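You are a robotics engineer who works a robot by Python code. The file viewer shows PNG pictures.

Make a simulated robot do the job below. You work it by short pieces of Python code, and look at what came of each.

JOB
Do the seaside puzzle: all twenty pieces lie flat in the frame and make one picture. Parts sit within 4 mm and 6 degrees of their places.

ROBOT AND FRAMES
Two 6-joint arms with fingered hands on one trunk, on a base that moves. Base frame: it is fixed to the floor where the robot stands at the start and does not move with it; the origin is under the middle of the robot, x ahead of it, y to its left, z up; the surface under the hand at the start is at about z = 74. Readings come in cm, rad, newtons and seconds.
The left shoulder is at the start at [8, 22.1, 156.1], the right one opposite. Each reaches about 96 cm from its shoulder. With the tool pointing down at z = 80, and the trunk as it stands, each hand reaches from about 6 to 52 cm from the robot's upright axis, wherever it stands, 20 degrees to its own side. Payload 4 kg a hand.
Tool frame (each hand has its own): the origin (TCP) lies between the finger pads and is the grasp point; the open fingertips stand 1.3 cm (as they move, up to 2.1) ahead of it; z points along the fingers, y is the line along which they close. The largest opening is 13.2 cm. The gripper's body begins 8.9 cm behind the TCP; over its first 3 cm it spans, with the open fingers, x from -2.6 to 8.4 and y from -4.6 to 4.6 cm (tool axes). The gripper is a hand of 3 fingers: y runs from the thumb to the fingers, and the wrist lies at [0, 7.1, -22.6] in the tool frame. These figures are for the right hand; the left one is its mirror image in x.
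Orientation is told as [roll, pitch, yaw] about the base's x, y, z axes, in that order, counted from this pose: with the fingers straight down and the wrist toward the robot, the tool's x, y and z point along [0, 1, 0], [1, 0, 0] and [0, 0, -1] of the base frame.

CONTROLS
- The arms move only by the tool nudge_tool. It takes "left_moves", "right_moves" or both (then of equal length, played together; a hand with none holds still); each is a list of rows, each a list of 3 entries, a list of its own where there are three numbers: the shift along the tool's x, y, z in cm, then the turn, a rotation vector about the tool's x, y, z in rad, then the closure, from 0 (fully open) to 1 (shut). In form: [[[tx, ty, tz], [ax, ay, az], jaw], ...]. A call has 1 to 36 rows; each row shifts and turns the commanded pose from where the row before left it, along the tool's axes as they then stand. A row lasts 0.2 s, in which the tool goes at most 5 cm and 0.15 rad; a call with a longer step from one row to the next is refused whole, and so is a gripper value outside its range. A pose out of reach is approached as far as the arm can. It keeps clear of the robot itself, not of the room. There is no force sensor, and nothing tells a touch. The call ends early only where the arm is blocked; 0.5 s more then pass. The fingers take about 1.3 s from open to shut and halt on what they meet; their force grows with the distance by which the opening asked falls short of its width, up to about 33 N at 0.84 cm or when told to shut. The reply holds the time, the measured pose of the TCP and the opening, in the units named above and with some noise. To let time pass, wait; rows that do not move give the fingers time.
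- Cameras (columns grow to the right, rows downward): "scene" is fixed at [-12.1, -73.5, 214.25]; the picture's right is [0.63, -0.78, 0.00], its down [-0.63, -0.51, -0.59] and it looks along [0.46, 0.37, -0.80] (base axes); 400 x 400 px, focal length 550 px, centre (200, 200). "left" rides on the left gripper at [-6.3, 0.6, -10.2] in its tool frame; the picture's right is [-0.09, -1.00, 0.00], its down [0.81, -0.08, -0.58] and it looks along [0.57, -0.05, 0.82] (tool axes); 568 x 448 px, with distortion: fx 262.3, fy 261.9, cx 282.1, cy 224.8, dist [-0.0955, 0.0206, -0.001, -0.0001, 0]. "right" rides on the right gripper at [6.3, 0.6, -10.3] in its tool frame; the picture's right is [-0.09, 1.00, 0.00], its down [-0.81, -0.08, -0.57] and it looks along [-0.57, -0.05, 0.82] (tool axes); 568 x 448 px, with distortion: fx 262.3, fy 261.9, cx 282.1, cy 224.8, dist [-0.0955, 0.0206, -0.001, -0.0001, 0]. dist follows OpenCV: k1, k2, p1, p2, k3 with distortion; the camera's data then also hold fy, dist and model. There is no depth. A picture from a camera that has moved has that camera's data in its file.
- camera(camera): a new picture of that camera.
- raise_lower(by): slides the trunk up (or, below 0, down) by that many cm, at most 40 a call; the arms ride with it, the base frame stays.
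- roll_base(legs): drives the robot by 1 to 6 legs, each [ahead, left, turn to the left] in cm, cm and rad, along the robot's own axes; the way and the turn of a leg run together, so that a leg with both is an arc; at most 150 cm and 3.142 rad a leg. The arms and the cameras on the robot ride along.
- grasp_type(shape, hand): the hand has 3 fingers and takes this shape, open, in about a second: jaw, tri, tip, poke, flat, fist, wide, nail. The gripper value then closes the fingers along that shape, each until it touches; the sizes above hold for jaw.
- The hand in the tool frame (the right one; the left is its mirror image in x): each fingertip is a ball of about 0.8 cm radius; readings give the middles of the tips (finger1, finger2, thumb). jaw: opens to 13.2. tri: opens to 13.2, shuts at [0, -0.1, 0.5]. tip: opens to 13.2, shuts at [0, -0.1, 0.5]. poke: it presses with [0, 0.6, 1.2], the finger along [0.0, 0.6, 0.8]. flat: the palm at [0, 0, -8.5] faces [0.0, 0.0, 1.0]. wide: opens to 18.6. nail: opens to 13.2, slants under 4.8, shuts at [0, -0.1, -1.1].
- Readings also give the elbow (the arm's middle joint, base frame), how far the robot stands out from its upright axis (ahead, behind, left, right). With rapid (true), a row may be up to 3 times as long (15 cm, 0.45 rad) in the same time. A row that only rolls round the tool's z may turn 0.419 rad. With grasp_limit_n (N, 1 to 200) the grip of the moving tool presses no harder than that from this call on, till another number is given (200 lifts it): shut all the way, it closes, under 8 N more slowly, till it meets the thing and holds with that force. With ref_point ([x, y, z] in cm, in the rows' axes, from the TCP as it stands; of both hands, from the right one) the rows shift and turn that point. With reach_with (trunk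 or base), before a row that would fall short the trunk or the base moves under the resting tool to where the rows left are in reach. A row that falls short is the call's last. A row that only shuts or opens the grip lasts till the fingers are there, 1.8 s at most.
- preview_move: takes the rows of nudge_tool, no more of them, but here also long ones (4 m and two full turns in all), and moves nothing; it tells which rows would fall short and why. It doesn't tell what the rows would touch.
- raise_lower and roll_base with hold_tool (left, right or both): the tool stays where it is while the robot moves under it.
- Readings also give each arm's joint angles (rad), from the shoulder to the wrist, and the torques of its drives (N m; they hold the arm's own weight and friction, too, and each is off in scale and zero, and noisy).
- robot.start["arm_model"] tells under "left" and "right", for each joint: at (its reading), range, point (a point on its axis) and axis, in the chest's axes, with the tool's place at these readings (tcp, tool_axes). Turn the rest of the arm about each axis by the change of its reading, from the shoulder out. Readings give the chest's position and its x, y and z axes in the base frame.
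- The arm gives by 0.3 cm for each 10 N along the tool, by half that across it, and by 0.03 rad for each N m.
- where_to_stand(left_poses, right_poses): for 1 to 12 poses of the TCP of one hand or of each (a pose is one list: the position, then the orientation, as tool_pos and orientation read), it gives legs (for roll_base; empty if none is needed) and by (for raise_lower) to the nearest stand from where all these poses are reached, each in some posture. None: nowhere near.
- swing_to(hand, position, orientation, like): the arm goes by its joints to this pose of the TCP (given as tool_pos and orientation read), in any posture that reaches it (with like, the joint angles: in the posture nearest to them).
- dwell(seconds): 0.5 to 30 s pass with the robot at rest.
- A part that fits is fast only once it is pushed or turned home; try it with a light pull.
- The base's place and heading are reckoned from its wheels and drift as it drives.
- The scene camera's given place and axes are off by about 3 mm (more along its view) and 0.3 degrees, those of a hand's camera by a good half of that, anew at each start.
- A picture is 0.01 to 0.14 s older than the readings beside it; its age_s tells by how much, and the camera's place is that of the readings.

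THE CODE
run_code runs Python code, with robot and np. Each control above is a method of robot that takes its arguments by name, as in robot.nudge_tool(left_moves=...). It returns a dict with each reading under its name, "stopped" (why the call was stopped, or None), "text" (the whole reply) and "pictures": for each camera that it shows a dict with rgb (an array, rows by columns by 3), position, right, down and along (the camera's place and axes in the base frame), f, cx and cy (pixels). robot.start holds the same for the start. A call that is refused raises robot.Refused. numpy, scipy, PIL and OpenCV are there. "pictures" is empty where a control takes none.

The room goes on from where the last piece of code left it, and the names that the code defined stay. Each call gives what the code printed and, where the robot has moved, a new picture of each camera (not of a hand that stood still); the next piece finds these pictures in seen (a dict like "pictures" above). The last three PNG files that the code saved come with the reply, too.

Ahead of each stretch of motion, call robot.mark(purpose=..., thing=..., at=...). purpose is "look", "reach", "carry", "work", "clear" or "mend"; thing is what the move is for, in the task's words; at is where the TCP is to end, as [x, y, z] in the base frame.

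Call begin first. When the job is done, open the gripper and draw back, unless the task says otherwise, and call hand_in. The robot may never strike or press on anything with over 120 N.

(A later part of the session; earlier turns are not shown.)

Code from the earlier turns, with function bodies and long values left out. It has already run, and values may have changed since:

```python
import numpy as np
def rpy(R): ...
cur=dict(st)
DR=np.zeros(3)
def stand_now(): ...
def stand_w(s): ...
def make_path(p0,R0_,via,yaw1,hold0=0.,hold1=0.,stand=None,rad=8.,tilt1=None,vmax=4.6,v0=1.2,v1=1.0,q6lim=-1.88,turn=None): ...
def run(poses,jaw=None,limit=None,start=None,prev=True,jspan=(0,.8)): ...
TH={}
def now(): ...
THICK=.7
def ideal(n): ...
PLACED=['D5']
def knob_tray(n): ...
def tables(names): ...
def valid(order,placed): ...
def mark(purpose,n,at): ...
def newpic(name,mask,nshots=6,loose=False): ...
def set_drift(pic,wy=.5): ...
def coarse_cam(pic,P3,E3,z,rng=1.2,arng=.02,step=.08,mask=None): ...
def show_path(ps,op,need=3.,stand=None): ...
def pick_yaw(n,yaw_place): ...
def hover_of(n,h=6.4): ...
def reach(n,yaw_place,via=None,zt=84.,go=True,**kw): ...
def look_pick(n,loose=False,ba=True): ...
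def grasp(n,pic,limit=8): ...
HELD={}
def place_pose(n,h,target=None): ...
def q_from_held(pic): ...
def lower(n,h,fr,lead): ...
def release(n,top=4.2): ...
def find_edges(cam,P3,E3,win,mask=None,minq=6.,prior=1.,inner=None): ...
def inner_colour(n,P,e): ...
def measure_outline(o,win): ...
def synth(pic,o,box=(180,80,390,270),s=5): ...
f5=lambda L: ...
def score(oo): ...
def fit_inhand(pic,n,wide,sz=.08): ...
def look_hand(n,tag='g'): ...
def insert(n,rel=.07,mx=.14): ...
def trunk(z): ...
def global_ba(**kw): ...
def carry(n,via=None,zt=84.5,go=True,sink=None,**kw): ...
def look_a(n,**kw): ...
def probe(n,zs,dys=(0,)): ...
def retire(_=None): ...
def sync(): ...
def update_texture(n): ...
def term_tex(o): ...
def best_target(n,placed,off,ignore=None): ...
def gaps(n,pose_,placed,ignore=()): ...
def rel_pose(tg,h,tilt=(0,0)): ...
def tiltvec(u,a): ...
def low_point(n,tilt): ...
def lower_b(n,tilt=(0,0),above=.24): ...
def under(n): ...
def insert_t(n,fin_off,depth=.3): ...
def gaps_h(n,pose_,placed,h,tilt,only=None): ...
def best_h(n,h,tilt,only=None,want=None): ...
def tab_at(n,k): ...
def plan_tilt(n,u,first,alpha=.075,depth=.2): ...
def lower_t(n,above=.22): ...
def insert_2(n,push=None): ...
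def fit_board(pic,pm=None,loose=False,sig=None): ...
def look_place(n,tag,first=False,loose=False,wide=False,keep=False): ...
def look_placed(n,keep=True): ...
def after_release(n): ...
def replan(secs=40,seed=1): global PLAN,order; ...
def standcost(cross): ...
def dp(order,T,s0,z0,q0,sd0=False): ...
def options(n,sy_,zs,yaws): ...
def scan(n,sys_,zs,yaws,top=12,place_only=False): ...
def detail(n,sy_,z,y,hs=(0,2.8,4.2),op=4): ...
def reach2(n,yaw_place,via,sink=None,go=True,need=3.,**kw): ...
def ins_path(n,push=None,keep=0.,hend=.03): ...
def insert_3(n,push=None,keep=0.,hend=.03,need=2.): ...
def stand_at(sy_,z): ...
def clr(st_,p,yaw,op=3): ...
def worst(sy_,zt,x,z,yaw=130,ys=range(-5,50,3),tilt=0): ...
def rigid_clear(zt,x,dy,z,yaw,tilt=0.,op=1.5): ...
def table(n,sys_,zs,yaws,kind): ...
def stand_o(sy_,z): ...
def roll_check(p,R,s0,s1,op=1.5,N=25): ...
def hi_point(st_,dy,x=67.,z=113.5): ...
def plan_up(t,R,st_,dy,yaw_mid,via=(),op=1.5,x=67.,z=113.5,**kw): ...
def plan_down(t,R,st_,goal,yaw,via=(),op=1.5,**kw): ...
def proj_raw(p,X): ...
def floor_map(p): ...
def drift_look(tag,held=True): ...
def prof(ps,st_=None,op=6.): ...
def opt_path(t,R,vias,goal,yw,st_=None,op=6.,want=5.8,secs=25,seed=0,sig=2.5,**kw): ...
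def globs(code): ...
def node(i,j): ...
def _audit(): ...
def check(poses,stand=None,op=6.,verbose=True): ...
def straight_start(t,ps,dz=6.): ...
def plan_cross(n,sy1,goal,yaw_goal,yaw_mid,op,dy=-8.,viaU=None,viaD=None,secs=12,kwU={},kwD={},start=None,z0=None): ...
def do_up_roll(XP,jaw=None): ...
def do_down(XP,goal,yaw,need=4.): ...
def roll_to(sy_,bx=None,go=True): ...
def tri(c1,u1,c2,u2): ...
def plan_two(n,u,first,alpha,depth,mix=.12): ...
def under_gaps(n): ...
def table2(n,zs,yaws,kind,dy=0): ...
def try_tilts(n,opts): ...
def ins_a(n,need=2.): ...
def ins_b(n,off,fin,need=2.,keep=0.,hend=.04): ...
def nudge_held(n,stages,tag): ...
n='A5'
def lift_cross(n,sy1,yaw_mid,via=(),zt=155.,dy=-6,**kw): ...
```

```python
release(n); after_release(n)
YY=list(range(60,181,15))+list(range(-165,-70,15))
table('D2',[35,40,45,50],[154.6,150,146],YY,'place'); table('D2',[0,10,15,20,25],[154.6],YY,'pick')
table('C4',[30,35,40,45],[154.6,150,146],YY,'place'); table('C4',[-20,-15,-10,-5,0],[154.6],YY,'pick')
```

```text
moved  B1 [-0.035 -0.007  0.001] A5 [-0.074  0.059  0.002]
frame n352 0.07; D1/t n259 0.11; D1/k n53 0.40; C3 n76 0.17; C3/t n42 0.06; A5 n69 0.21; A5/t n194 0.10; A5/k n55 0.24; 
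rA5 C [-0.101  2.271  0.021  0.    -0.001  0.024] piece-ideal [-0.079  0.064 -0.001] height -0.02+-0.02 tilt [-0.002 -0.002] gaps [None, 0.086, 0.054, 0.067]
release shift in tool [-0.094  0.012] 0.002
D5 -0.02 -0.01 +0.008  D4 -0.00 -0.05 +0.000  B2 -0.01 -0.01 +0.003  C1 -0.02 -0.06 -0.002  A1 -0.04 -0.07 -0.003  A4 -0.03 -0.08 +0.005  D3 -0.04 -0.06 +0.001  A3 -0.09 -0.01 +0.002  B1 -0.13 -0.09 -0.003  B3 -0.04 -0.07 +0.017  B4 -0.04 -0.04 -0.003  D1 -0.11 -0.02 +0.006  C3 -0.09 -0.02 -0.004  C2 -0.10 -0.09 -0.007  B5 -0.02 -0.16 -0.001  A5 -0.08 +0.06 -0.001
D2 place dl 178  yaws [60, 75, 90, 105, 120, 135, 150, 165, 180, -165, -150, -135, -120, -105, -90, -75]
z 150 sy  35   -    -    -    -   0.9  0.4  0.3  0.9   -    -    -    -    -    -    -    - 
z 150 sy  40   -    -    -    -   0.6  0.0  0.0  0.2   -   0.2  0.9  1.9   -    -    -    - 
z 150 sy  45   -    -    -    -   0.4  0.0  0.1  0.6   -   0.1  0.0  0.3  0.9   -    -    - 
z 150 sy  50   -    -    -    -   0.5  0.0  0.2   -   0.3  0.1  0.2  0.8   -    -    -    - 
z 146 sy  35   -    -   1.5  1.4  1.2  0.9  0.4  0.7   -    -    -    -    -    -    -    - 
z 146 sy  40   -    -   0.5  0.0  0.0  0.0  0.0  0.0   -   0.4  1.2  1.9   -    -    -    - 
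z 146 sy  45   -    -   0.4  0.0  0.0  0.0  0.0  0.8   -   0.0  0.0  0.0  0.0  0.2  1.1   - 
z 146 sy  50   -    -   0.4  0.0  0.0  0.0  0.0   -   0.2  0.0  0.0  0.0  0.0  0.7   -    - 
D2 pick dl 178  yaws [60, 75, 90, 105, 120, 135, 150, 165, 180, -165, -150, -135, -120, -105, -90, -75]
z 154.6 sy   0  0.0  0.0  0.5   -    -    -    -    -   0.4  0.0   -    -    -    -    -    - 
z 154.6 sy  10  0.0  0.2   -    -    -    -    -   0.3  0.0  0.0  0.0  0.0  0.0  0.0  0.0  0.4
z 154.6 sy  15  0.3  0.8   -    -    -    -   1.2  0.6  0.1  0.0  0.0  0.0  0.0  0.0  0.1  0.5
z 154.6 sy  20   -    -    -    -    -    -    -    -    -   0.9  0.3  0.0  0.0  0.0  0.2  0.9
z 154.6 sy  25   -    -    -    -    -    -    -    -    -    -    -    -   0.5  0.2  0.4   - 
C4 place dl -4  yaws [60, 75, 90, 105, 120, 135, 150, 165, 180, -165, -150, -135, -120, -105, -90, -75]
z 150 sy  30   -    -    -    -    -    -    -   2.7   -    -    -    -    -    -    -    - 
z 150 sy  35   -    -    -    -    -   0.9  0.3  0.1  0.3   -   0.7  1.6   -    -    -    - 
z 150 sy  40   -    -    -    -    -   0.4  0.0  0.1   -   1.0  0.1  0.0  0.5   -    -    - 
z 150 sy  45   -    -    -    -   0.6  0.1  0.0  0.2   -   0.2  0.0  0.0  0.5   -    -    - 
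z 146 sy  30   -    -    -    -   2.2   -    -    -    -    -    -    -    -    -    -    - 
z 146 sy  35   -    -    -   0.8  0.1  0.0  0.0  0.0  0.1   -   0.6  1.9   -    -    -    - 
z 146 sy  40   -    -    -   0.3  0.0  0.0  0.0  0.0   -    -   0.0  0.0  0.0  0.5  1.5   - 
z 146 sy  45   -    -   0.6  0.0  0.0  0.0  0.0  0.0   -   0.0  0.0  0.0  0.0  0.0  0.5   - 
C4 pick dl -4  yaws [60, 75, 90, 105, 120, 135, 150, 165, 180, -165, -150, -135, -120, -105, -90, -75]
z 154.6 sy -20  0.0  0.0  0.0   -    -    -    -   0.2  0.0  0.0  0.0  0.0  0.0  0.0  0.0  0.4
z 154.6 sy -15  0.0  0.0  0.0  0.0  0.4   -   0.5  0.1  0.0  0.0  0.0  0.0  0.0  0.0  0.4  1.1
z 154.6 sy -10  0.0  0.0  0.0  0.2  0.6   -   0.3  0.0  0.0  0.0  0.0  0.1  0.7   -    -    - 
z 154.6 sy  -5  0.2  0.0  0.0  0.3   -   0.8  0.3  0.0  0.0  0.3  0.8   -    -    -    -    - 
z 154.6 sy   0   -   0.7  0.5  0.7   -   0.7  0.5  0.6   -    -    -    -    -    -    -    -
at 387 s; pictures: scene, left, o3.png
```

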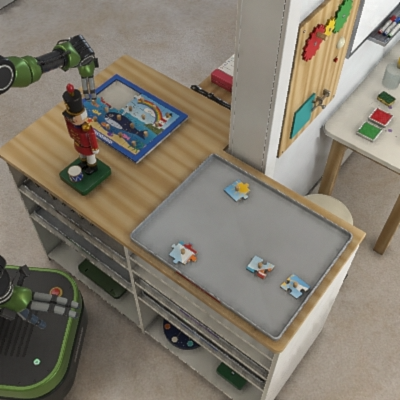

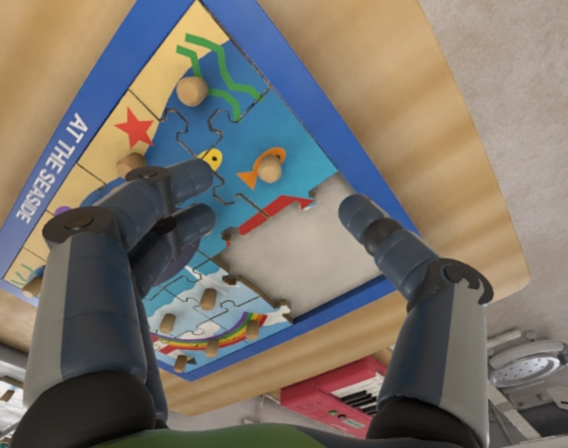

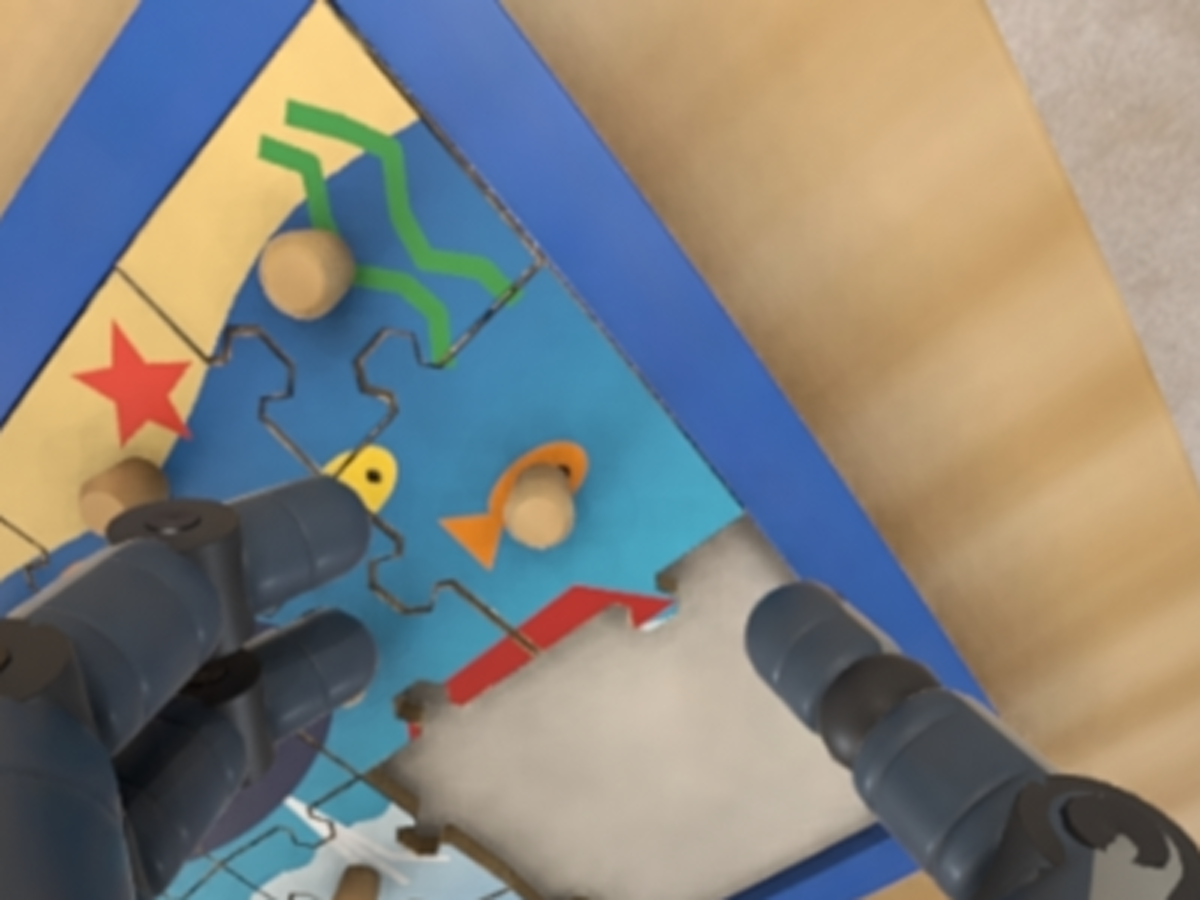

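```python
table('C5',[35,40,45,50],[146,142,138,134],YY,'place'); table('C5',[-25,-20,-15,-10],[154.6],YY,'pick')
table('A2',[35,40,45],[146,142,138,134],YY,'place'); table('A2',[-15,-10,-5,0],[154.6],YY,'pick')
```

```text
C5 place dl 6  yaws [60, 75, 90, 105, 120, 135, 150, 165, 180, -165, -150, -135, -120, -105, -90, -75]
z 146 sy  40   -    -    -    -    -   0.7  0.3  0.1   -   1.5   -    -    -    -    -    - 
z 146 sy  45   -    -    -    -    -   0.6  0.2  0.6   -   0.2  0.5   -    -    -    -    - 
z 146 sy  50   -    -    -    -    -   0.7  0.5   -   0.8  0.5  0.9   -    -    -    -    - 
z 142 sy  40   -    -    -   0.8  0.1  0.0  0.0  0.0   -   1.3   -    -    -    -    -    - 
z 142 sy  45   -    -    -   0.6  0.0  0.0  0.0  0.8   -   0.0  0.0  0.2  1.7   -    -    - 
z 142 sy  50   -    -    -   0.7  0.0  0.0  0.0   -   0.8  0.0  0.0  0.2  0.9   -    -    - 
z 138 sy  35   -    -   2.6   -    -    -    -    -    -    -    -    -    -    -    -    - 
z 138 sy  40   -    -   0.4  0.0  0.0  0.2  1.1  1.8   -    -    -    -    -    -    -    - 
z 138 sy  45   -    -   0.2  0.0  0.0  0.0  0.0   -    -   0.0  0.6  1.1  1.1  2.1  3.2   - 
z 138 sy  50   -    -   0.3  0.0  0.0  0.0  0.0   -    -   0.0  0.0  0.0  0.0  0.5   -    - 
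z 134 sy  35   -   2.6  2.2   -    -    -    -    -    -    -    -    -    -    -    -    - 
z 134 sy  40   -   0.4  0.0  0.8  2.0   -    -    -    -    -    -    -    -    -    -    - 
z 134 sy  45   -   0.0  0.0  0.0  0.0  0.0  0.0   -    -   1.3  2.4   -    -    -   2.4  3.2
z 134 sy  50  1.1  0.0  0.0  0.0  0.0  0.0  0.0   -    -   0.0  0.0  0.0  0.0  0.0  0.3   - 
C5 pick dl 6  yaws [60, 75, 90, 105, 120, 135, 150, 165, 180, -165, -150, -135, -120, -105, -90, -75]
z 154.6 sy -25  0.0  0.0  0.0  0.0  0.2  0.6   -   0.3  0.0  0.0  0.0  0.0  0.0  0.2  0.6   - 
z 154.6 sy -20  0.1  0.0  0.0  0.0  0.3   -   0.6  0.2  0.0  0.0  0.0  0.3  0.8   -    -    - 
z 154.6 sy -15   -   0.5  0.0  0.1  0.5   -   0.6  0.2  0.0  0.5   -    -    -    -    -    - 
z 154.6 sy -10   -    -    -   1.1   -    -   1.3  1.1   -    -    -    -    -    -    -    - 
A2 place dl -78  yaws [60, 75, 90, 105, 120, 135, 150, 165, 180, -165, -150, -135, -120, -105, -90, -75]
z 146 sy  35   -    -    -    -    -    -    -   1.1  2.3   -    -    -    -    -    -    - 
z 146 sy  40   -    -    -    -    -    -   0.6  0.3   -   0.9  0.3  0.8   -    -    -    - 
z 146 sy  45   -    -    -    -    -   0.8  0.3  0.1   -   0.1  0.3  0.7   -    -    -    - 
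z 142 sy  35   -    -    -    -    -   0.4  0.9  1.6  2.8   -    -    -    -    -    -    - 
z 142 sy  40   -    -    -    -   0.5  0.0  0.0  0.0   -    -   0.0  0.9  2.0  3.0   -    - 
z 142 sy  45   -    -    -   0.9  0.1  0.0  0.0  0.0   -   0.0  0.0  0.0  0.1  0.8   -    - 
z 138 sy  35   -    -    -   0.6  0.0  0.2  1.4   -    -    -    -    -    -    -    -    - 
z 138 sy  40   -    -   0.9  0.1  0.0  0.0  0.0  0.0   -    -   1.4  1.8  1.8   -    -    - 
z 138 sy  45   -    -   0.5  0.0  0.0  0.0  0.0  0.0   -   0.1  0.0  0.0  0.0  0.0  0.4   - 
z 134 sy  35   -    -   0.4  0.0  1.5   -    -    -    -    -    -    -    -    -    -    - 
z 134 sy  40   -   1.1  0.0  0.0  0.0  0.0  0.7  1.4   -    -    -    -    -    -    -    - 
z 134 sy  45   -   0.5  0.0  0.0  0.0  0.0  0.0  0.0   -   0.3  0.0  0.3  0.8  0.6  0.0  0.3
A2 pick dl -78  yaws [60, 75, 90, 105, 120, 135, 150, 165, 180, -165, -150, -135, -120, -105, -90, -75]
z 154.6 sy -15  0.2  0.3  0.8   -   0.4  0.2  0.6   -    -    -    -    -    -    -    -    - 
z 154.6 sy -10  0.4  0.5   -   0.7  0.4  0.4  0.9   -    -    -    -    -    -    -    -    - 
z 154.6 sy  -5  0.7  0.9   -   0.8  0.7  0.9   -    -    -    -    -    -    -    -    -    - 
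z 154.6 sy   0  1.3   -    -   1.3   -    -    -    -    -    -    -    -    -    -    -    -
at 387 s; pictures: none, as the robot has not moved
```

```python
n='D2'; YP=np.radians(-130)
table('D2',[43,45,47],[150,148,146],range(-145,-115,5),'place'); table('D2',[18,20,22],[154.8],range(-145,-115,5),'pick')
XP=plan_cross(n,20.,hover_of(n),pick_yaw(n,YP),-135,6.,dy=-10.,kwD=dict(hold0=10.),secs=15)
```

```text
D2 place dl 178  yaws [-145, -140, -135, -130, -125, -120]
z 150 sy  43  0.0  0.0  0.2  0.6  1.0  1.4
z 150 sy  45  0.0  0.1  0.3  0.5  0.7  0.9
z 150 sy  47  0.1  0.3  0.5  0.7  0.9   - 
z 148 sy  43  0.0  0.0  0.0  0.2  0.4  0.7
z 148 sy  45  0.0  0.0  0.0  0.0  0.0  0.2
z 148 sy  47  0.0  0.0  0.0  0.0  0.2  0.4
z 146 sy  43  0.2  0.3  0.3  0.3  0.4  0.6
z 146 sy  45  0.0  0.0  0.0  0.0  0.0  0.0
z 146 sy  47  0.0  0.0  0.0  0.0  0.0  0.0
D2 pick dl 178  yaws [-145, -140, -135, -130, -125, -120]
z 154.8 sy  18  0.0  0.0  0.0  0.0  0.0  0.0
z 154.8 sy  20  0.2  0.0  0.0  0.0  0.0  0.0
z 154.8 sy  22  0.7  0.5  0.3  0.2  0.0  0.0
UP tries 51 via [[71.6, 37.2, 103.1]] len 40 tilt 0.08 n 11 D 64.3 margins [0.83 1.12 0.3  2.13 0.05 0.74] clear [ 5.9 32.8 22.6  3.3] dq 0.17 q6max -0.84 q end [ 0.51  0.05  2.25 -0.73 -1.96 -2.26]
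[7.  6.6 6.1 5.9 5.9 6.  6.3 6.8 5.9 6.  6.6]
ROLL [ 5.9 22.2 33.4  4.4]
DOWN tries 62 via [[61.1, -3.6, 88.4]] len 49 tilt 0.44 n 28 D 64.3 margins [1.39 0.97 0.32 2.11 0.13 0.85] clear [11.3 22.9 21.1  0.8] dq 0.19 q6max -1.15 q end [ 0.03  0.11  1.15  0.74 -1.15  1.6 ]
[11.3 11.8 11.5 11.5 11.9 12.8 12.1 11.7 11.6 11.9 12.4 12.3 12.2 12.1 11.9 11.8 11.7 11.7 11.8 12.  11.6 11.4 11.4 11.6 11.9 12.2 12.5 12.8]
at 387 s; pictures: none, as the robot has not moved
```

```python
XP=plan_cross(n,20.,hover_of(n),pick_yaw(n,YP),-142,6.,dy=-7.,kwD=dict(hold0=8.),viaU=[[71.6,38,103]],viaD=[[59,-6,90]],secs=15)
assert XP['cU']['mg'].min()>.1
mark('reach',n,hover_of(n,2)); do_up_roll(XP,.55); do_down(XP,hover_of(n),pick_yaw(n,YP)); pic=look_pick(n,loose=True); print(DR,np.round(stand_w(stand_now()),2))
```

```text
UP tries 83 via [[69.7, 37.2, 101.8]] len 38 tilt 0.00 n 11 D 64.3 margins [0.83 1.07 0.26 2.23 0.14 0.61] clear [ 5.9 35.6 22.5  2. ] dq 0.17 q6max -0.84 q end [ 0.61 -0.01  2.31 -0.63 -1.86 -2.4 ]
[7.  6.6 6.1 5.9 6.  6.2 6.8 7.2 5.9 6.3 6.7]
ROLL [ 6.3 23.4 33.4  3.7]
DOWN tries 69 via [[57.9, -1.2, 88.3]] len 50 tilt 0.44 n 29 D 64.3 margins [1.29 0.89 0.28 2.1  0.13 0.66] clear [ 8.6 23.4 21.1 -0.2] dq 0.20 q6max -1.15 q end [ 0.03  0.11  1.15  0.74 -1.15  1.6 ]
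[10.7 10.7  9.5  9.   9.   9.6  9.8  9.   8.6  8.7  9.2 10.  10.9 12.  12.  11.8 11.7 11.6 11.6 11.7 11.9 12.2 11.9 11.7 11.7 11.9 12.2 12.5 12.8]
t 389.7 at [ 64.93  30.38 115.11] err [-0.03 -0.09  0.11] [ 0.003  0.003 -0.005] open 5.9 chest z 154.7
roll dx 0.4 dy -19.4 leg 16.42 -10.27 heading -0.9918
t 392.1 base [7.21, 13.96, -1.016] stand_w [  8.214  14.665  -0.996 154.7  ] tcp [64.97, 10.94, 115.14]
n 29 D 64.3 margins [1.29 0.89 0.29 2.1  0.15 0.66] clear [ 8.7 23.2 21.1 -0.2] dq 0.20 q6max -1.15 q end [ 0.03  0.11  1.15  0.74 -1.15  1.6 ]
t 398.5 at [ 47.56 -18.94  81.56] err [-0.    0.28  0.01] [ 0.002 -0.001 -0.004] open 5.9 chest z 154.81
BA 20s size [5.806 6.21 ] g [0.134] z [75.158] mount [0.213 0.002 0.175 0.002 0.004 0.002] F [79.696 34.037 -0.006] Fz [75.724] Fdim [11.682 15.589  1.977  0.758] c [0.068] Wz [75.793] sd c [0.008] sd g [0.003]
hD2 coarse [-0.24  0.    0.   20.37] C [ 1.745  1.584  0.016 -0.001  0.     0.025] tex 260 K [ 0.01 -0.01]
D2 n285 0.12; D2/k n56 0.21; 
knob in tool [ 0.21 -0.26  6.36]
[1.29404865 0.40944583 0.02458544] [  8.48  14.48  -1.   154.81]
at 399 s; pictures: scene, right, left, o1.png
```

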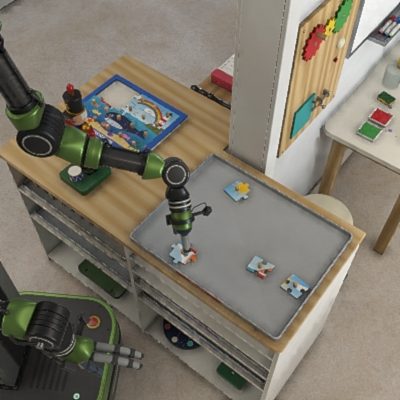

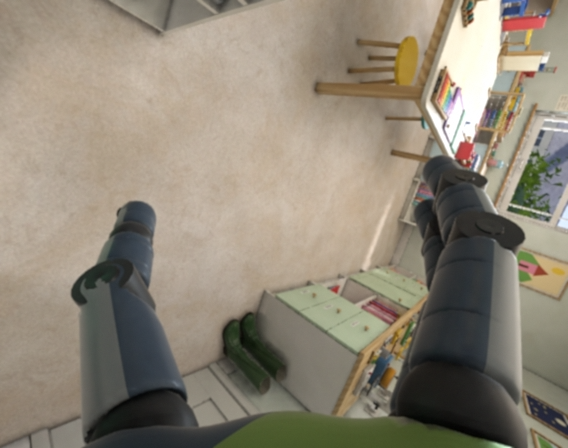

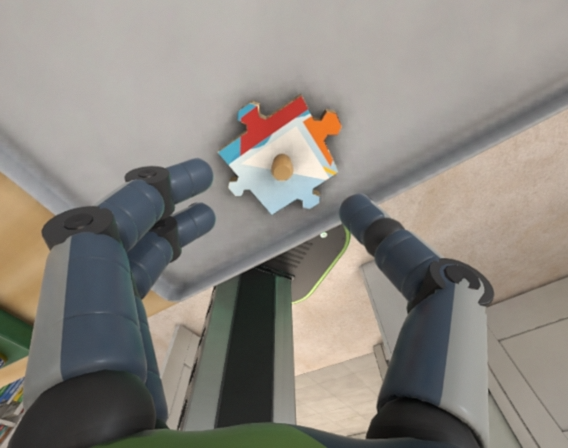

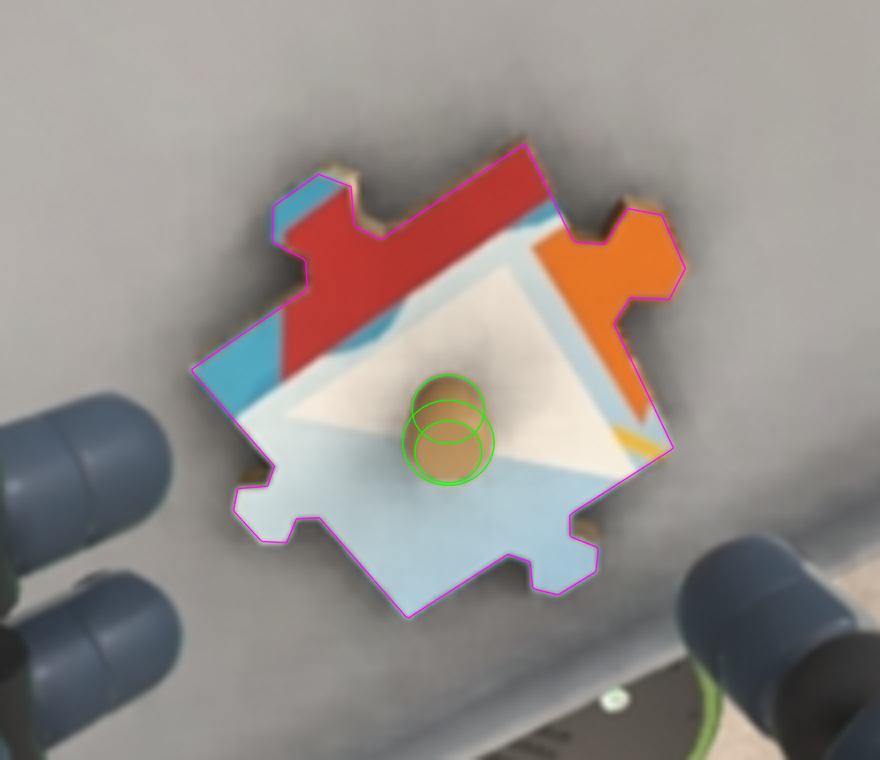

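```python
grasp(n,pic)
h,Rh=place_pose(n,2.8); print(h,np.degrees(rpy(Rh)))
t,R=now(); s0=stand_now(); s1=stand_o(45,s0[3])
for via,h1 in (([[t[0]+.3,t[1]+.3,83.],[59,-6,90]],16.),([[t[0]+.3,t[1]+.3,83.],[62,-6,90]],18.)):
    psU,cU=plan_up(t,R,s0,-7,-142,via=via,x=66.,z=115.5,rad=10.,hold0=3.,hold1=h1,v1=1.6); print([(p.round(0).tolist()) for p,_ in psU[:10]])
p,Rm=psU[-1]; print(roll_check(p,Rm,s0,s1).round(1))
```

```text
n 5 D 67.9 margins [1.84 1.27 0.87 2.06 0.89 1.43] clear [12.7 31.5 16.6  3. ] dq 0.07 q6max -1.02 q end [ 0.03  0.19  0.9   0.8  -1.02  1.47]
t 402.5 grip 0.34 [[-1.16, 0.75, 0.55], [1.28, 1.21, 0.5], [0.04, -0.87, 0.38]] torques 8.73 7.28
  held fits [(275, -0.03), (274, -0.02), (273, -0.02), (113, -0.09), (82, -0.03), (74, 0.01)]
D2 n171 0.14; D2/t n155 0.11; D2/k n48 0.18; 
inhand [ 0.249  0.474  1.783  0.02  -0.004  2.292]
[82.59025099 38.42522285 80.44476375] [   0.59217568   -0.99684137 -133.10251015]
UP  tilt 0.42 n 31 D 66.5 margins [1.25 0.97 0.26 2.09 0.13 0.59] clear [ 9.8 22.4 18.3  0.9] dq 0.21 q6max -1.07 q end [ 0.62  0.01  2.31 -0.63 -1.87 -2.41]
[[47.0, -19.0, 79.0], [48.0, -19.0, 81.0], [48.0, -18.0, 82.0], [49.0, -17.0, 83.0], [50.0, -16.0, 84.0], [50.0, -16.0, 85.0], [51.0, -15.0, 85.0], [52.0, -14.0, 86.0], [53.0, -13.0, 86.0], [54.0, -12.0, 87.0]]
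UP  tilt 0.38 n 31 D 66.5 margins [1.25 1.05 0.26 2.09 0.13 0.59] clear [ 9.8 21.5 18.3  1.6] dq 0.19 q6max -1.07 q end [ 0.62  0.01  2.31 -0.63 -1.87 -2.41]
[[47.0, -19.0, 79.0], [48.0, -19.0, 81.0], [48.0, -18.0, 82.0], [49.0, -17.0, 83.0], [50.0, -17.0, 84.0], [51.0, -16.0, 84.0], [52.0, -15.0, 85.0], [53.0, -14.0, 85.0], [54.0, -14.0, 86.0], [54.0, -13.0, 86.0]]
[ 5.  22.7 33.3  4.1]
at 403 s; pictures: scene, left, o1.png
```

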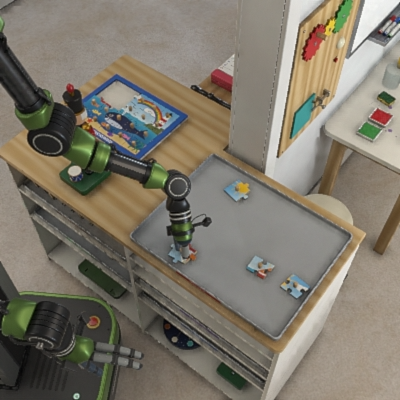

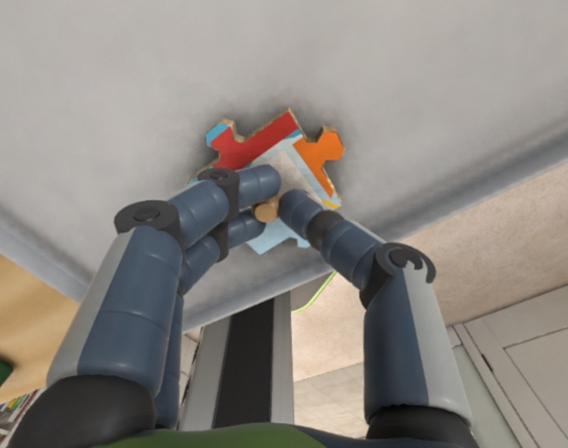

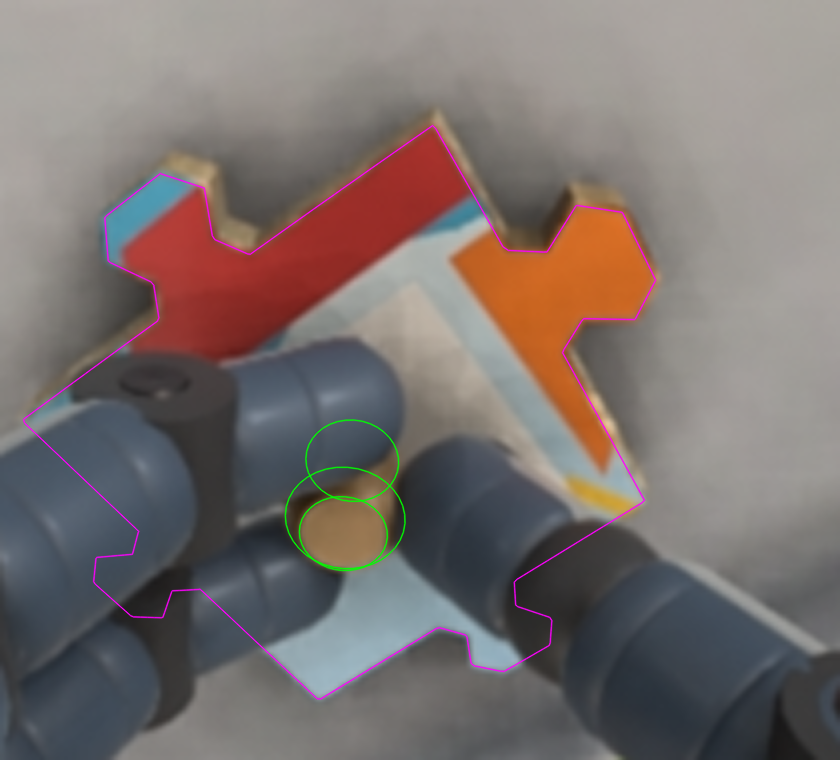

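```python
mark('carry',n,h-[0,0,2.8]); run(psU,start=(t,R)); roll_to(45); pic=drift_look('t'+n)
for zt in (150,148,146): probe(n,[zt])
def down_sink(n,sink,via,go=True):
    t,R=now(); h,Rh=place_pose(n,2.8); dz=cur['chest position'][2]-sink
    ps=make_path(t,R,list(via)+[h+[0,0,dz]],rpy(Rh)[2],rad=16.,v0=1.6,v1=1.3); c=check(ps,op=1.5); print(prof(ps,op=1.5))
    s=stand_now(); cl=[]
    for k in np.linspace(0,1,6):
        s_=s.copy(); s_[3]-=dz*k; cl.append(check([(h+[0,0,dz*(1-k)],Rh)],s_,op=1.5,verbose=False)['cl'][0])
    print('sink',np.round(cl,1)); assert c['cl'][0]>4.3 and min(cl)>3.5
    if go: run(ps,start=(t,R)); trunk(sink)
down_sink(n,147.5,[[75,39,101.]],go=False)
```

```text
t 409.4 at [ 65.59  11.25 115.17] err [ 0.32  0.29 -0.33] [-0.004  0.001  0.002] open 0.34 chest z 154.7
roll dx -0.4 dy 25.0 leg -21.15 13.29 heading -0.9958
t 411.7 base [7.61, 38.64, -1.021] stand_w [  8.415  39.516  -0.996 154.62 ] tcp [66.13, 36.24, 115.2]
  held fits [(258, 0.03), (257, 0.03), (257, 0.03), (257, 0.03), (256, 0.03), (255, 0.03)]
frame n178 0.07; 
coarse [ 0.16  -0.4   -0.01   3.958] C [ 0.049  2.385  0.109  0.001 -0.003  0.029] sd [0.088 0.104 0.074 0.001] DR [1.294 0.409 0.025] -> [1.037 0.638 0.027]
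dy 0 z 150 n 2 D 69.5 margins [1.06 1.51 0.72 2.15 1.01 1.14] clear [ 6.7 32.2 17.4  9.4] dq 0.19 q6max -0.90 q end [ 0.81  0.41  0.75 -0.71 -0.9  -1.76]
dy 0 z 148 n 2 D 68.1 margins [1.06 1.48 0.85 2.19 0.95 1.09] clear [ 6.8 32.2 17.4  9. ] dq 0.16 q6max -0.97 q end [ 0.81  0.37  0.88 -0.67 -0.97 -1.83]
dy 0 z 146 n 2 D 66.7 margins [1.06 1.46 0.96 2.22 0.89 1.05] clear [ 6.2 32.2 17.4  8.7] dq 0.14 q6max -1.03 q end [ 0.81  0.34  0.99 -0.64 -1.03 -1.88]
n 9 D 65.9 margins [1.08 1.16 0.32 2.19 0.19 0.62] clear [ 7.1 31.5 27.1  4.1] dq 0.21 q6max -1.07 q end [ 0.79  0.32  1.05 -0.67 -1.07 -1.88]
[10.5 11.1 10.1  9.2  8.5  7.8  7.2  7.1  7.1]
sink [7.6 7.2 6.9 6.8 6.8 6.8]
at 412 s; pictures: scene, right, left, o2.png
```

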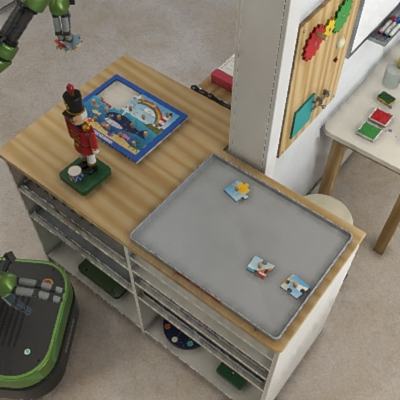

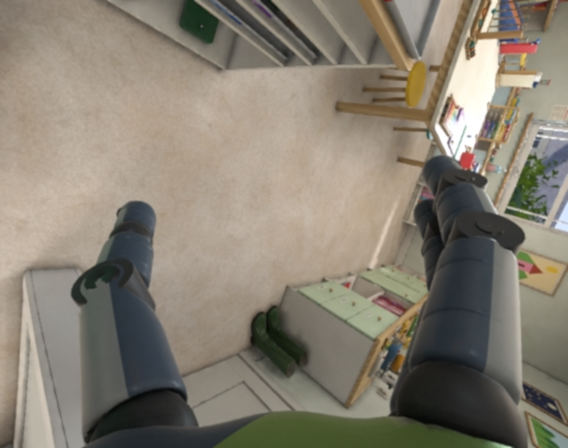

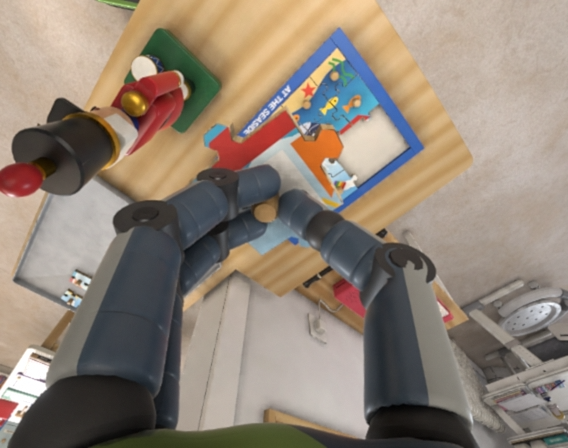

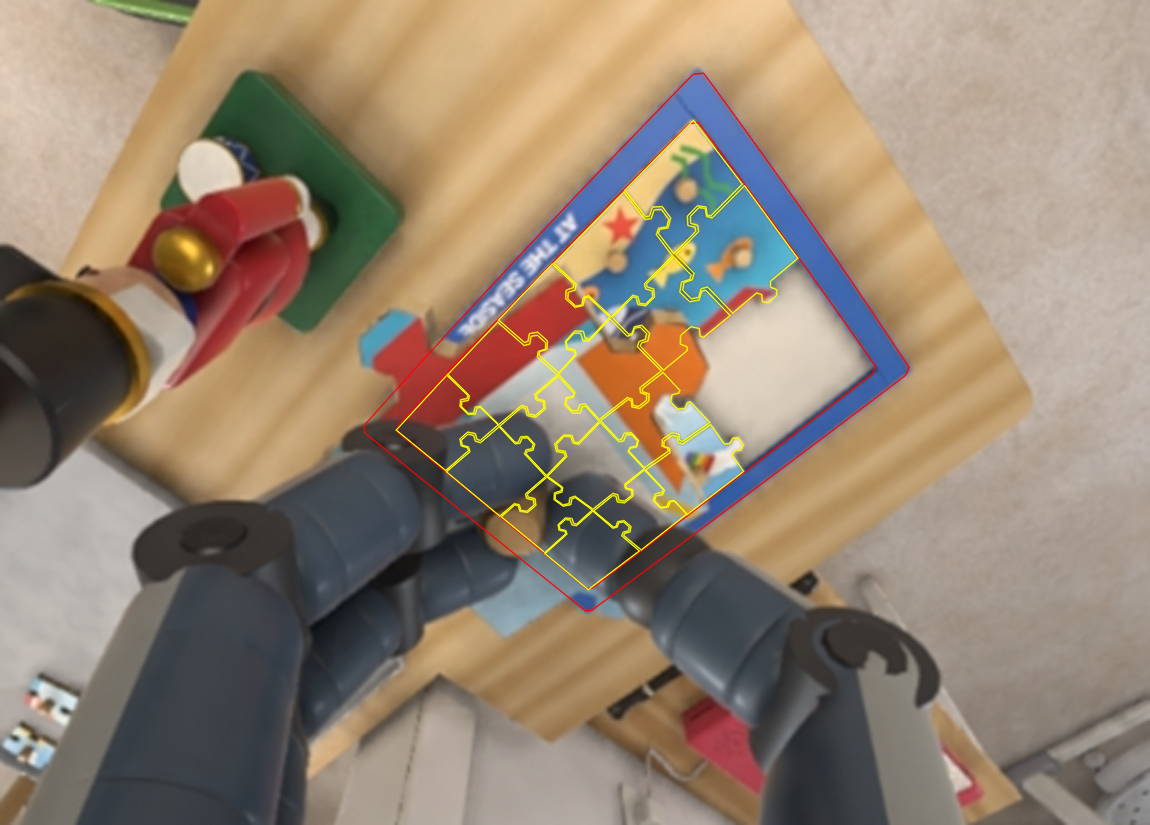

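```python
down_sink(n,148.3,[[75,38.5,101.]]); pic=look_a(n,loose=True); pic=look_place(n,'a2',wide=True)
print('  '.join('%s %+.2f %+.2f %+.3f'%(m,*(TH['W'+m]-ideal(m))) for m in PLACED))
try_tilts(n,[((-1,.3),[2],.05,.2),((-1,.1),[2],.055,.2)])
```

```text
n 9 D 66.4 margins [1.08 1.16 0.32 2.18 0.19 0.62] clear [ 7.  31.5 26.3  4.1] dq 0.21 q6max -1.05 q end [ 0.79  0.33  1.01 -0.68 -1.05 -1.86]
[10.5 11.   9.9  8.9  8.3  7.5  7.   7.   7.1]
sink [7.6 7.2 6.9 6.8 6.8 6.8]
t 414.1 at [83.1  38.09 86.66] err [ 0.12  0.06 -0.06] [ 0.007  0.003 -0.   ] open 0.28 chest z 154.68
trunk 148.49 tcp [83.01, 38.02, 80.4]
  held fits [(244, -0.01), (244, -0.01), (244, -0.01), (244, -0.01), (243, -0.02), (243, -0.01)]
D2 n172 0.29; D2/t n154 0.10; D2/k n45 0.14; frame n286 0.14; C3 n56 0.20; C3/t n179 0.13; C3/k n50 0.15; 
aD2 coarse [-0.08  -0.08  -0.01   8.606] C [0.155 2.803 0.086 0.004 0.    0.029] sd [0.013 0.008 0.007 0.001] inhand [ 0.243  0.462  1.76   0.032 -0.026  2.333]
  off target [0.374 0.06  0.017] height 2.87 tilt [ 0.04  -0.023] target-ideal [-0.067 -0.07  -0.004] gaps now [None, -0.292, -0.065, None] at target [None, 0.121, 0.123, None]
  held fits [(244, -0.0), (243, -0.0), (243, 0.0), (243, 0.0), (242, -0.0), (242, -0.0)]
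D2 n171 0.28; D2/t n154 0.10; D2/k n46 0.15; frame n286 0.14; C3 n56 0.20; C3/t n179 0.13; C3/k n50 0.15; 
a2D2 coarse [ 0.    -0.08   0.     8.588] C [0.156 2.803 0.086 0.004 0.    0.029] sd [0.006 0.004 0.003 0.   ] inhand [ 0.242  0.462  1.76   0.032 -0.026  2.333]
  off target [0.374 0.061 0.017] height 2.87 tilt [ 0.04  -0.024] target-ideal [-0.067 -0.07  -0.004] gaps now [None, -0.293, -0.065, None] at target [None, 0.121, 0.122, None]
D5 -0.01 -0.01 +0.008  D4 -0.00 -0.05 +0.000  B2 -0.01 -0.01 +0.003  C1 -0.02 -0.05 +0.002  A1 -0.04 -0.07 -0.003  A4 -0.04 -0.09 +0.005  D3 -0.04 -0.06 +0.001  A3 -0.08 -0.04 +0.002  B1 -0.11 -0.10 -0.002  B3 -0.05 -0.05 +0.015  B4 -0.01 -0.05 -0.002  D1 -0.11 -0.02 +0.006  C3 -0.08 -0.04 -0.003  C2 -0.10 -0.09 -0.007  B5 -0.02 -0.18 -0.002  A5 -0.07 +0.05 +0.000
[(1, array([-0.063, -0.081, -0.004])), (2, array([-0.068, -0.056, -0.001]))]
(-1, 0.3) 0.05  stage 1 [-0.066 -0.067 -0.003] gap 0.118 stage 2 [-0.063 -0.081 -0.004] gap 0.125 he 0.66 lp 0.20 floor room 0.46 others tabs over top [np.float64(0.01)]
     D 68.4 cl 6.6 margins [1.05 1.47 0.82 2.2  1.06 1.16] q6 -0.94
(-1, 0.1) 0.055  stage 1 [-0.066 -0.07  -0.004] gap 0.121 stage 2 [-0.063 -0.081 -0.004] gap 0.125 he 0.68 lp 0.22 floor room 0.46 others tabs over top [np.float64(-0.0)]
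     D 68.4 cl 6.5 margins [1.05 1.47 0.82 2.19 1.06 1.16] q6 -0.94
at 415 s; pictures: scene, right, left, o2.png
```

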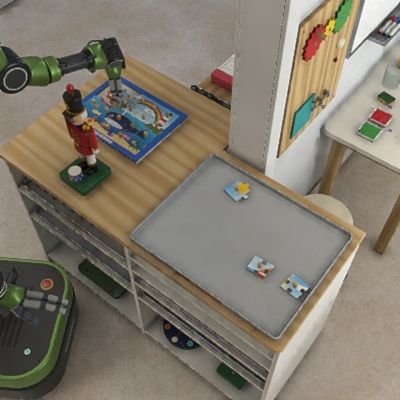

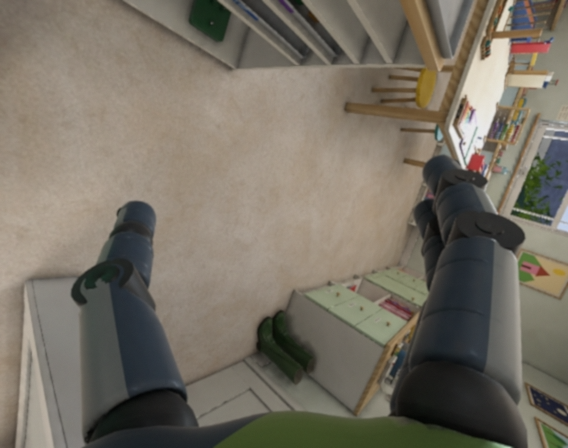

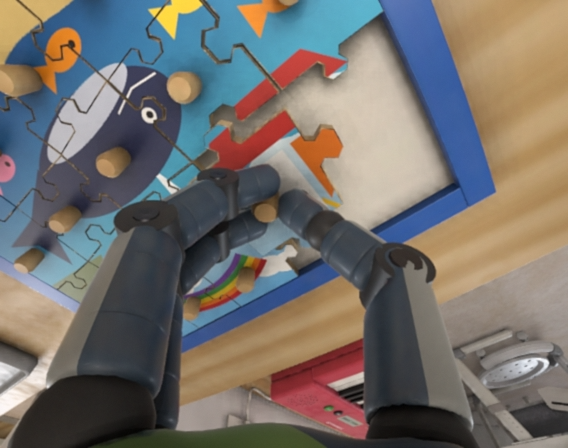

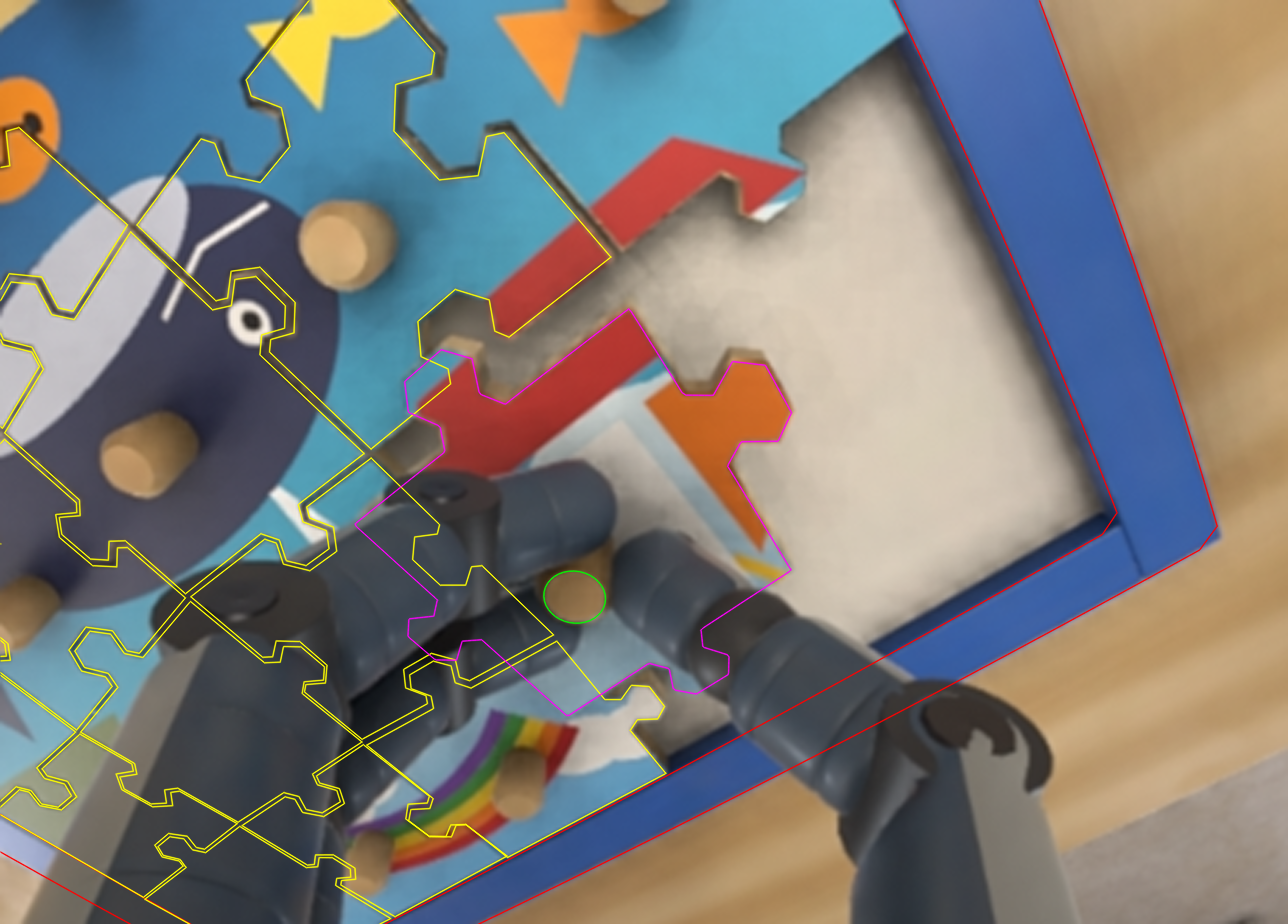

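```python
plan_tilt(n,(-1,.1),[2],.05,.2); lower_t(n); pic=look_place(n,'b',wide=True); plan_tilt(n,*HELD['plan']); under(n)
print([(k,(best_h(n,0,(0,0),only=[k])[0]-ideal(n)).round(3)) for k in (1,2)])
```

```text
stage 1 [-0.066 -0.07  -0.004] gap 0.121 stage 2 [-0.063 -0.081 -0.004] gap 0.125 he 0.67 lp 0.20 floor room 0.47 others tabs over top [np.float64(-0.02)]
n 4 D 66.9 margins [1.05 1.46 0.94 2.19 1.   1.14] clear [ 6.3 32.  18.2  8.7] dq 0.03 q6max -0.95 q end [ 0.81  0.32  0.98 -0.67 -0.95 -1.85]
t 416.6 at [82.66 38.17 78.6 ] err [0.01 0.13 0.02] [ 0.002  0.004 -0.005] open 0.34 chest z 148.49
  torques 13.24 7.23
  held fits [(239, 0.01), (239, 0.01), (238, 0.01), (237, 0.01), (237, 0.01), (237, 0.01)]
  moved  B3 [-0.01  -0.036 -0.001]
D2 n171 0.33; D2/t n154 0.11; D2/k n46 0.15; frame n297 0.17; C3/t n179 0.14; C3/k n55 0.14; 
bD2 coarse [-0.08   0.     0.    10.148] C [ 0.202  2.737 -0.039  0.001 -0.     0.03 ] sd [0.007 0.005 0.003 0.   ] inhand [ 0.241  0.465  1.754  0.028 -0.025  2.333]
  off target [-0.047  0.065 -0.003] height 1.04 tilt [-0.01  -0.046] target-ideal [-0.067 -0.074 -0.004] gaps now [None, 0.043, 0.054, None] at target [None, 0.123, 0.125, None]
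  stage 1 [-0.067 -0.074 -0.004] gap 0.123 stage 2 [-0.063 -0.081 -0.005] gap 0.125 he 0.67 lp 0.20 floor room 0.47 others tabs over top [np.float64(-0.02)]
  underside off target [-0.015  0.059 -0.003] lowest point over neighbours 0.16 gaps [None, 0.074, 0.078, None]
[(1, array([-0.063, -0.081, -0.005])), (2, array([-0.067, -0.061, -0.001]))]
at 417 s; pictures: scene, left, o2.png
```

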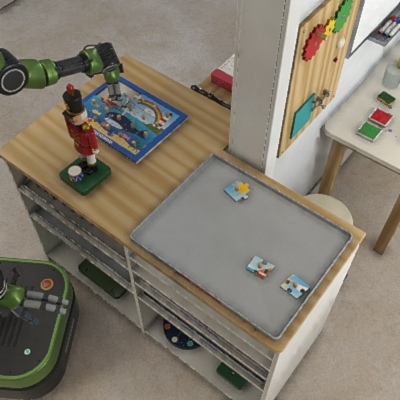

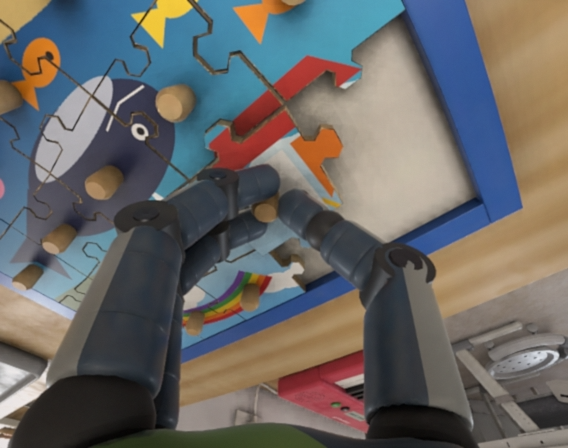

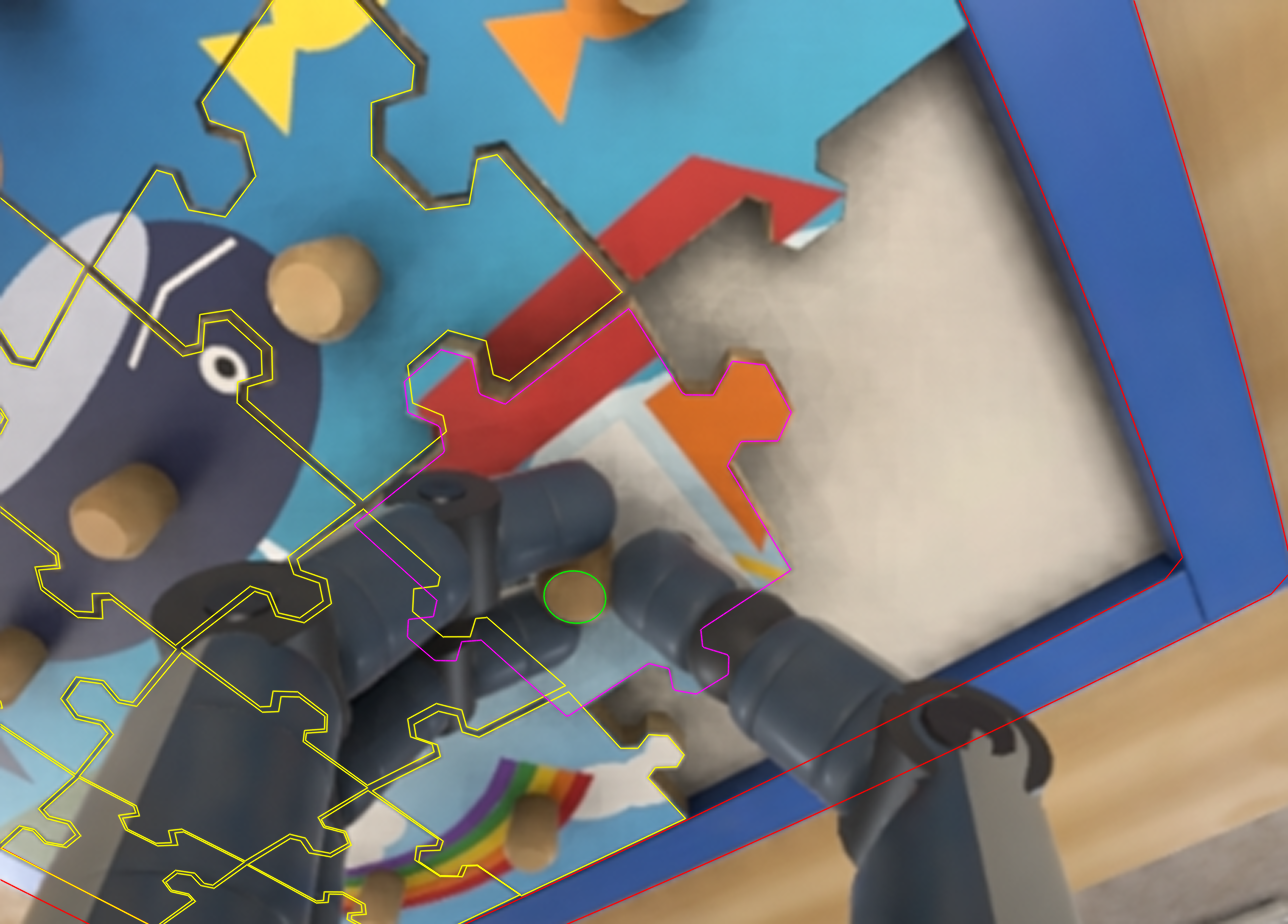

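```python
def ins_auto(n,fin,room=.035):
    pic=ins_a(n); q=TH['Q'+HELD['pic']]; un=q[:3]+np.array([-q[5],q[4],0])*THICK; g=gaps(n,un,PLACED)[0]
    tg=best_h(n,0,(0,0),only=[0,1,3])[0]; okk=all(x is None or x>room for k,x in enumerate(g) if k!=2) and abs(q[3]-TH['Wz'][0]-HELD['he'])<.16 and np.abs(q[4:]-HELD['tilt']).max()<.03
    if not okk: print('not going on'); return pic
    return ins_b(n,(un*.35+tg*.65)-ideal(n),fin)
pic=ins_auto(n,(-.08,-.1,0))
```

```text
n 4 D 67.1 margins [1.06 1.47 0.93 2.18 1.05 1.16] clear [ 6.4 32.5 17.8  8.8] dq 0.01 q6max -0.95 q end [ 0.81  0.32  0.96 -0.68 -0.95 -1.84]
  torques before 13.24 7.23
t 417.6 at [82.66 38.01 78.09] err [ 0.05 -0.08 -0.15] [ 0.001 -0.002  0.001] open 0.34 chest z 148.5
  torques 12.84 7.83
  held fits [(241, 0.0), (241, 0.0), (240, 0.0), (240, 0.0), (240, 0.0), (239, 0.0)]
D2 n171 0.28; D2/t n154 0.11; D2/k n45 0.15; frame n303 0.17; C3/t n179 0.13; C3/k n53 0.13; 
cD2 coarse [ 0.08  -0.16  -0.005  6.886] C [0.161 2.839 0.135 0.002 0.002 0.029] sd [0.014 0.007 0.006 0.001] inhand [ 0.24   0.465  1.75   0.025 -0.023  2.332]
  off target [-0.016 -0.042 -0.003] height 0.6 tilt [-0.006 -0.049] target-ideal [-0.066 -0.077 -0.003] gaps now [None, 0.099, 0.098, None] at target [None, 0.122, 0.129, None]
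  underside-ideal [-0.047 -0.123 -0.006] gaps [None, 0.101, 0.087, None]
[(1, array([-0.063, -0.081, -0.004])), (2, array([-0.063, -0.068, -0.001]))]
n 5 D 68.4 margins [1.06 1.48 0.82 2.17 1.06 1.17] clear [ 6.4 31.9 17.2  9. ] dq 0.03 q6max -0.94 q end [ 0.81  0.38  0.85 -0.68 -0.95 -1.83]
  torques before 12.84 7.83
t 419.1 at [82.8  38.   77.44] err [0.05 0.05 0.01] [-0.005 -0.002 -0.   ] open 0.32 chest z 148.5
  torques 13.89 7.56
  held fits [(258, -0.01), (257, -0.01), (257, -0.02), (257, -0.02), (256, -0.02), (256, -0.02)]
D2 n171 0.23; D2/t n154 0.12; D2/k n45 0.15; frame n298 0.17; C3/t n179 0.15; C3/k n55 0.16; 
sD2 coarse [0.    0.08  0.    9.387] C [ 0.177  2.772 -0.03   0.    -0.001  0.029] sd [0.013 0.006 0.006 0.001] inhand [ 0.255  0.448  1.768  0.01  -0.02   2.325]
  off target [ 0.029 -0.054 -0.001] height 0.07 tilt [-0.018 -0.   ] target-ideal [-0.064 -0.079 -0.004] gaps now [None, 0.087, 0.074, None] at target [None, 0.122, 0.13, None]
at 419 s; pictures: scene, left, o2.png
```

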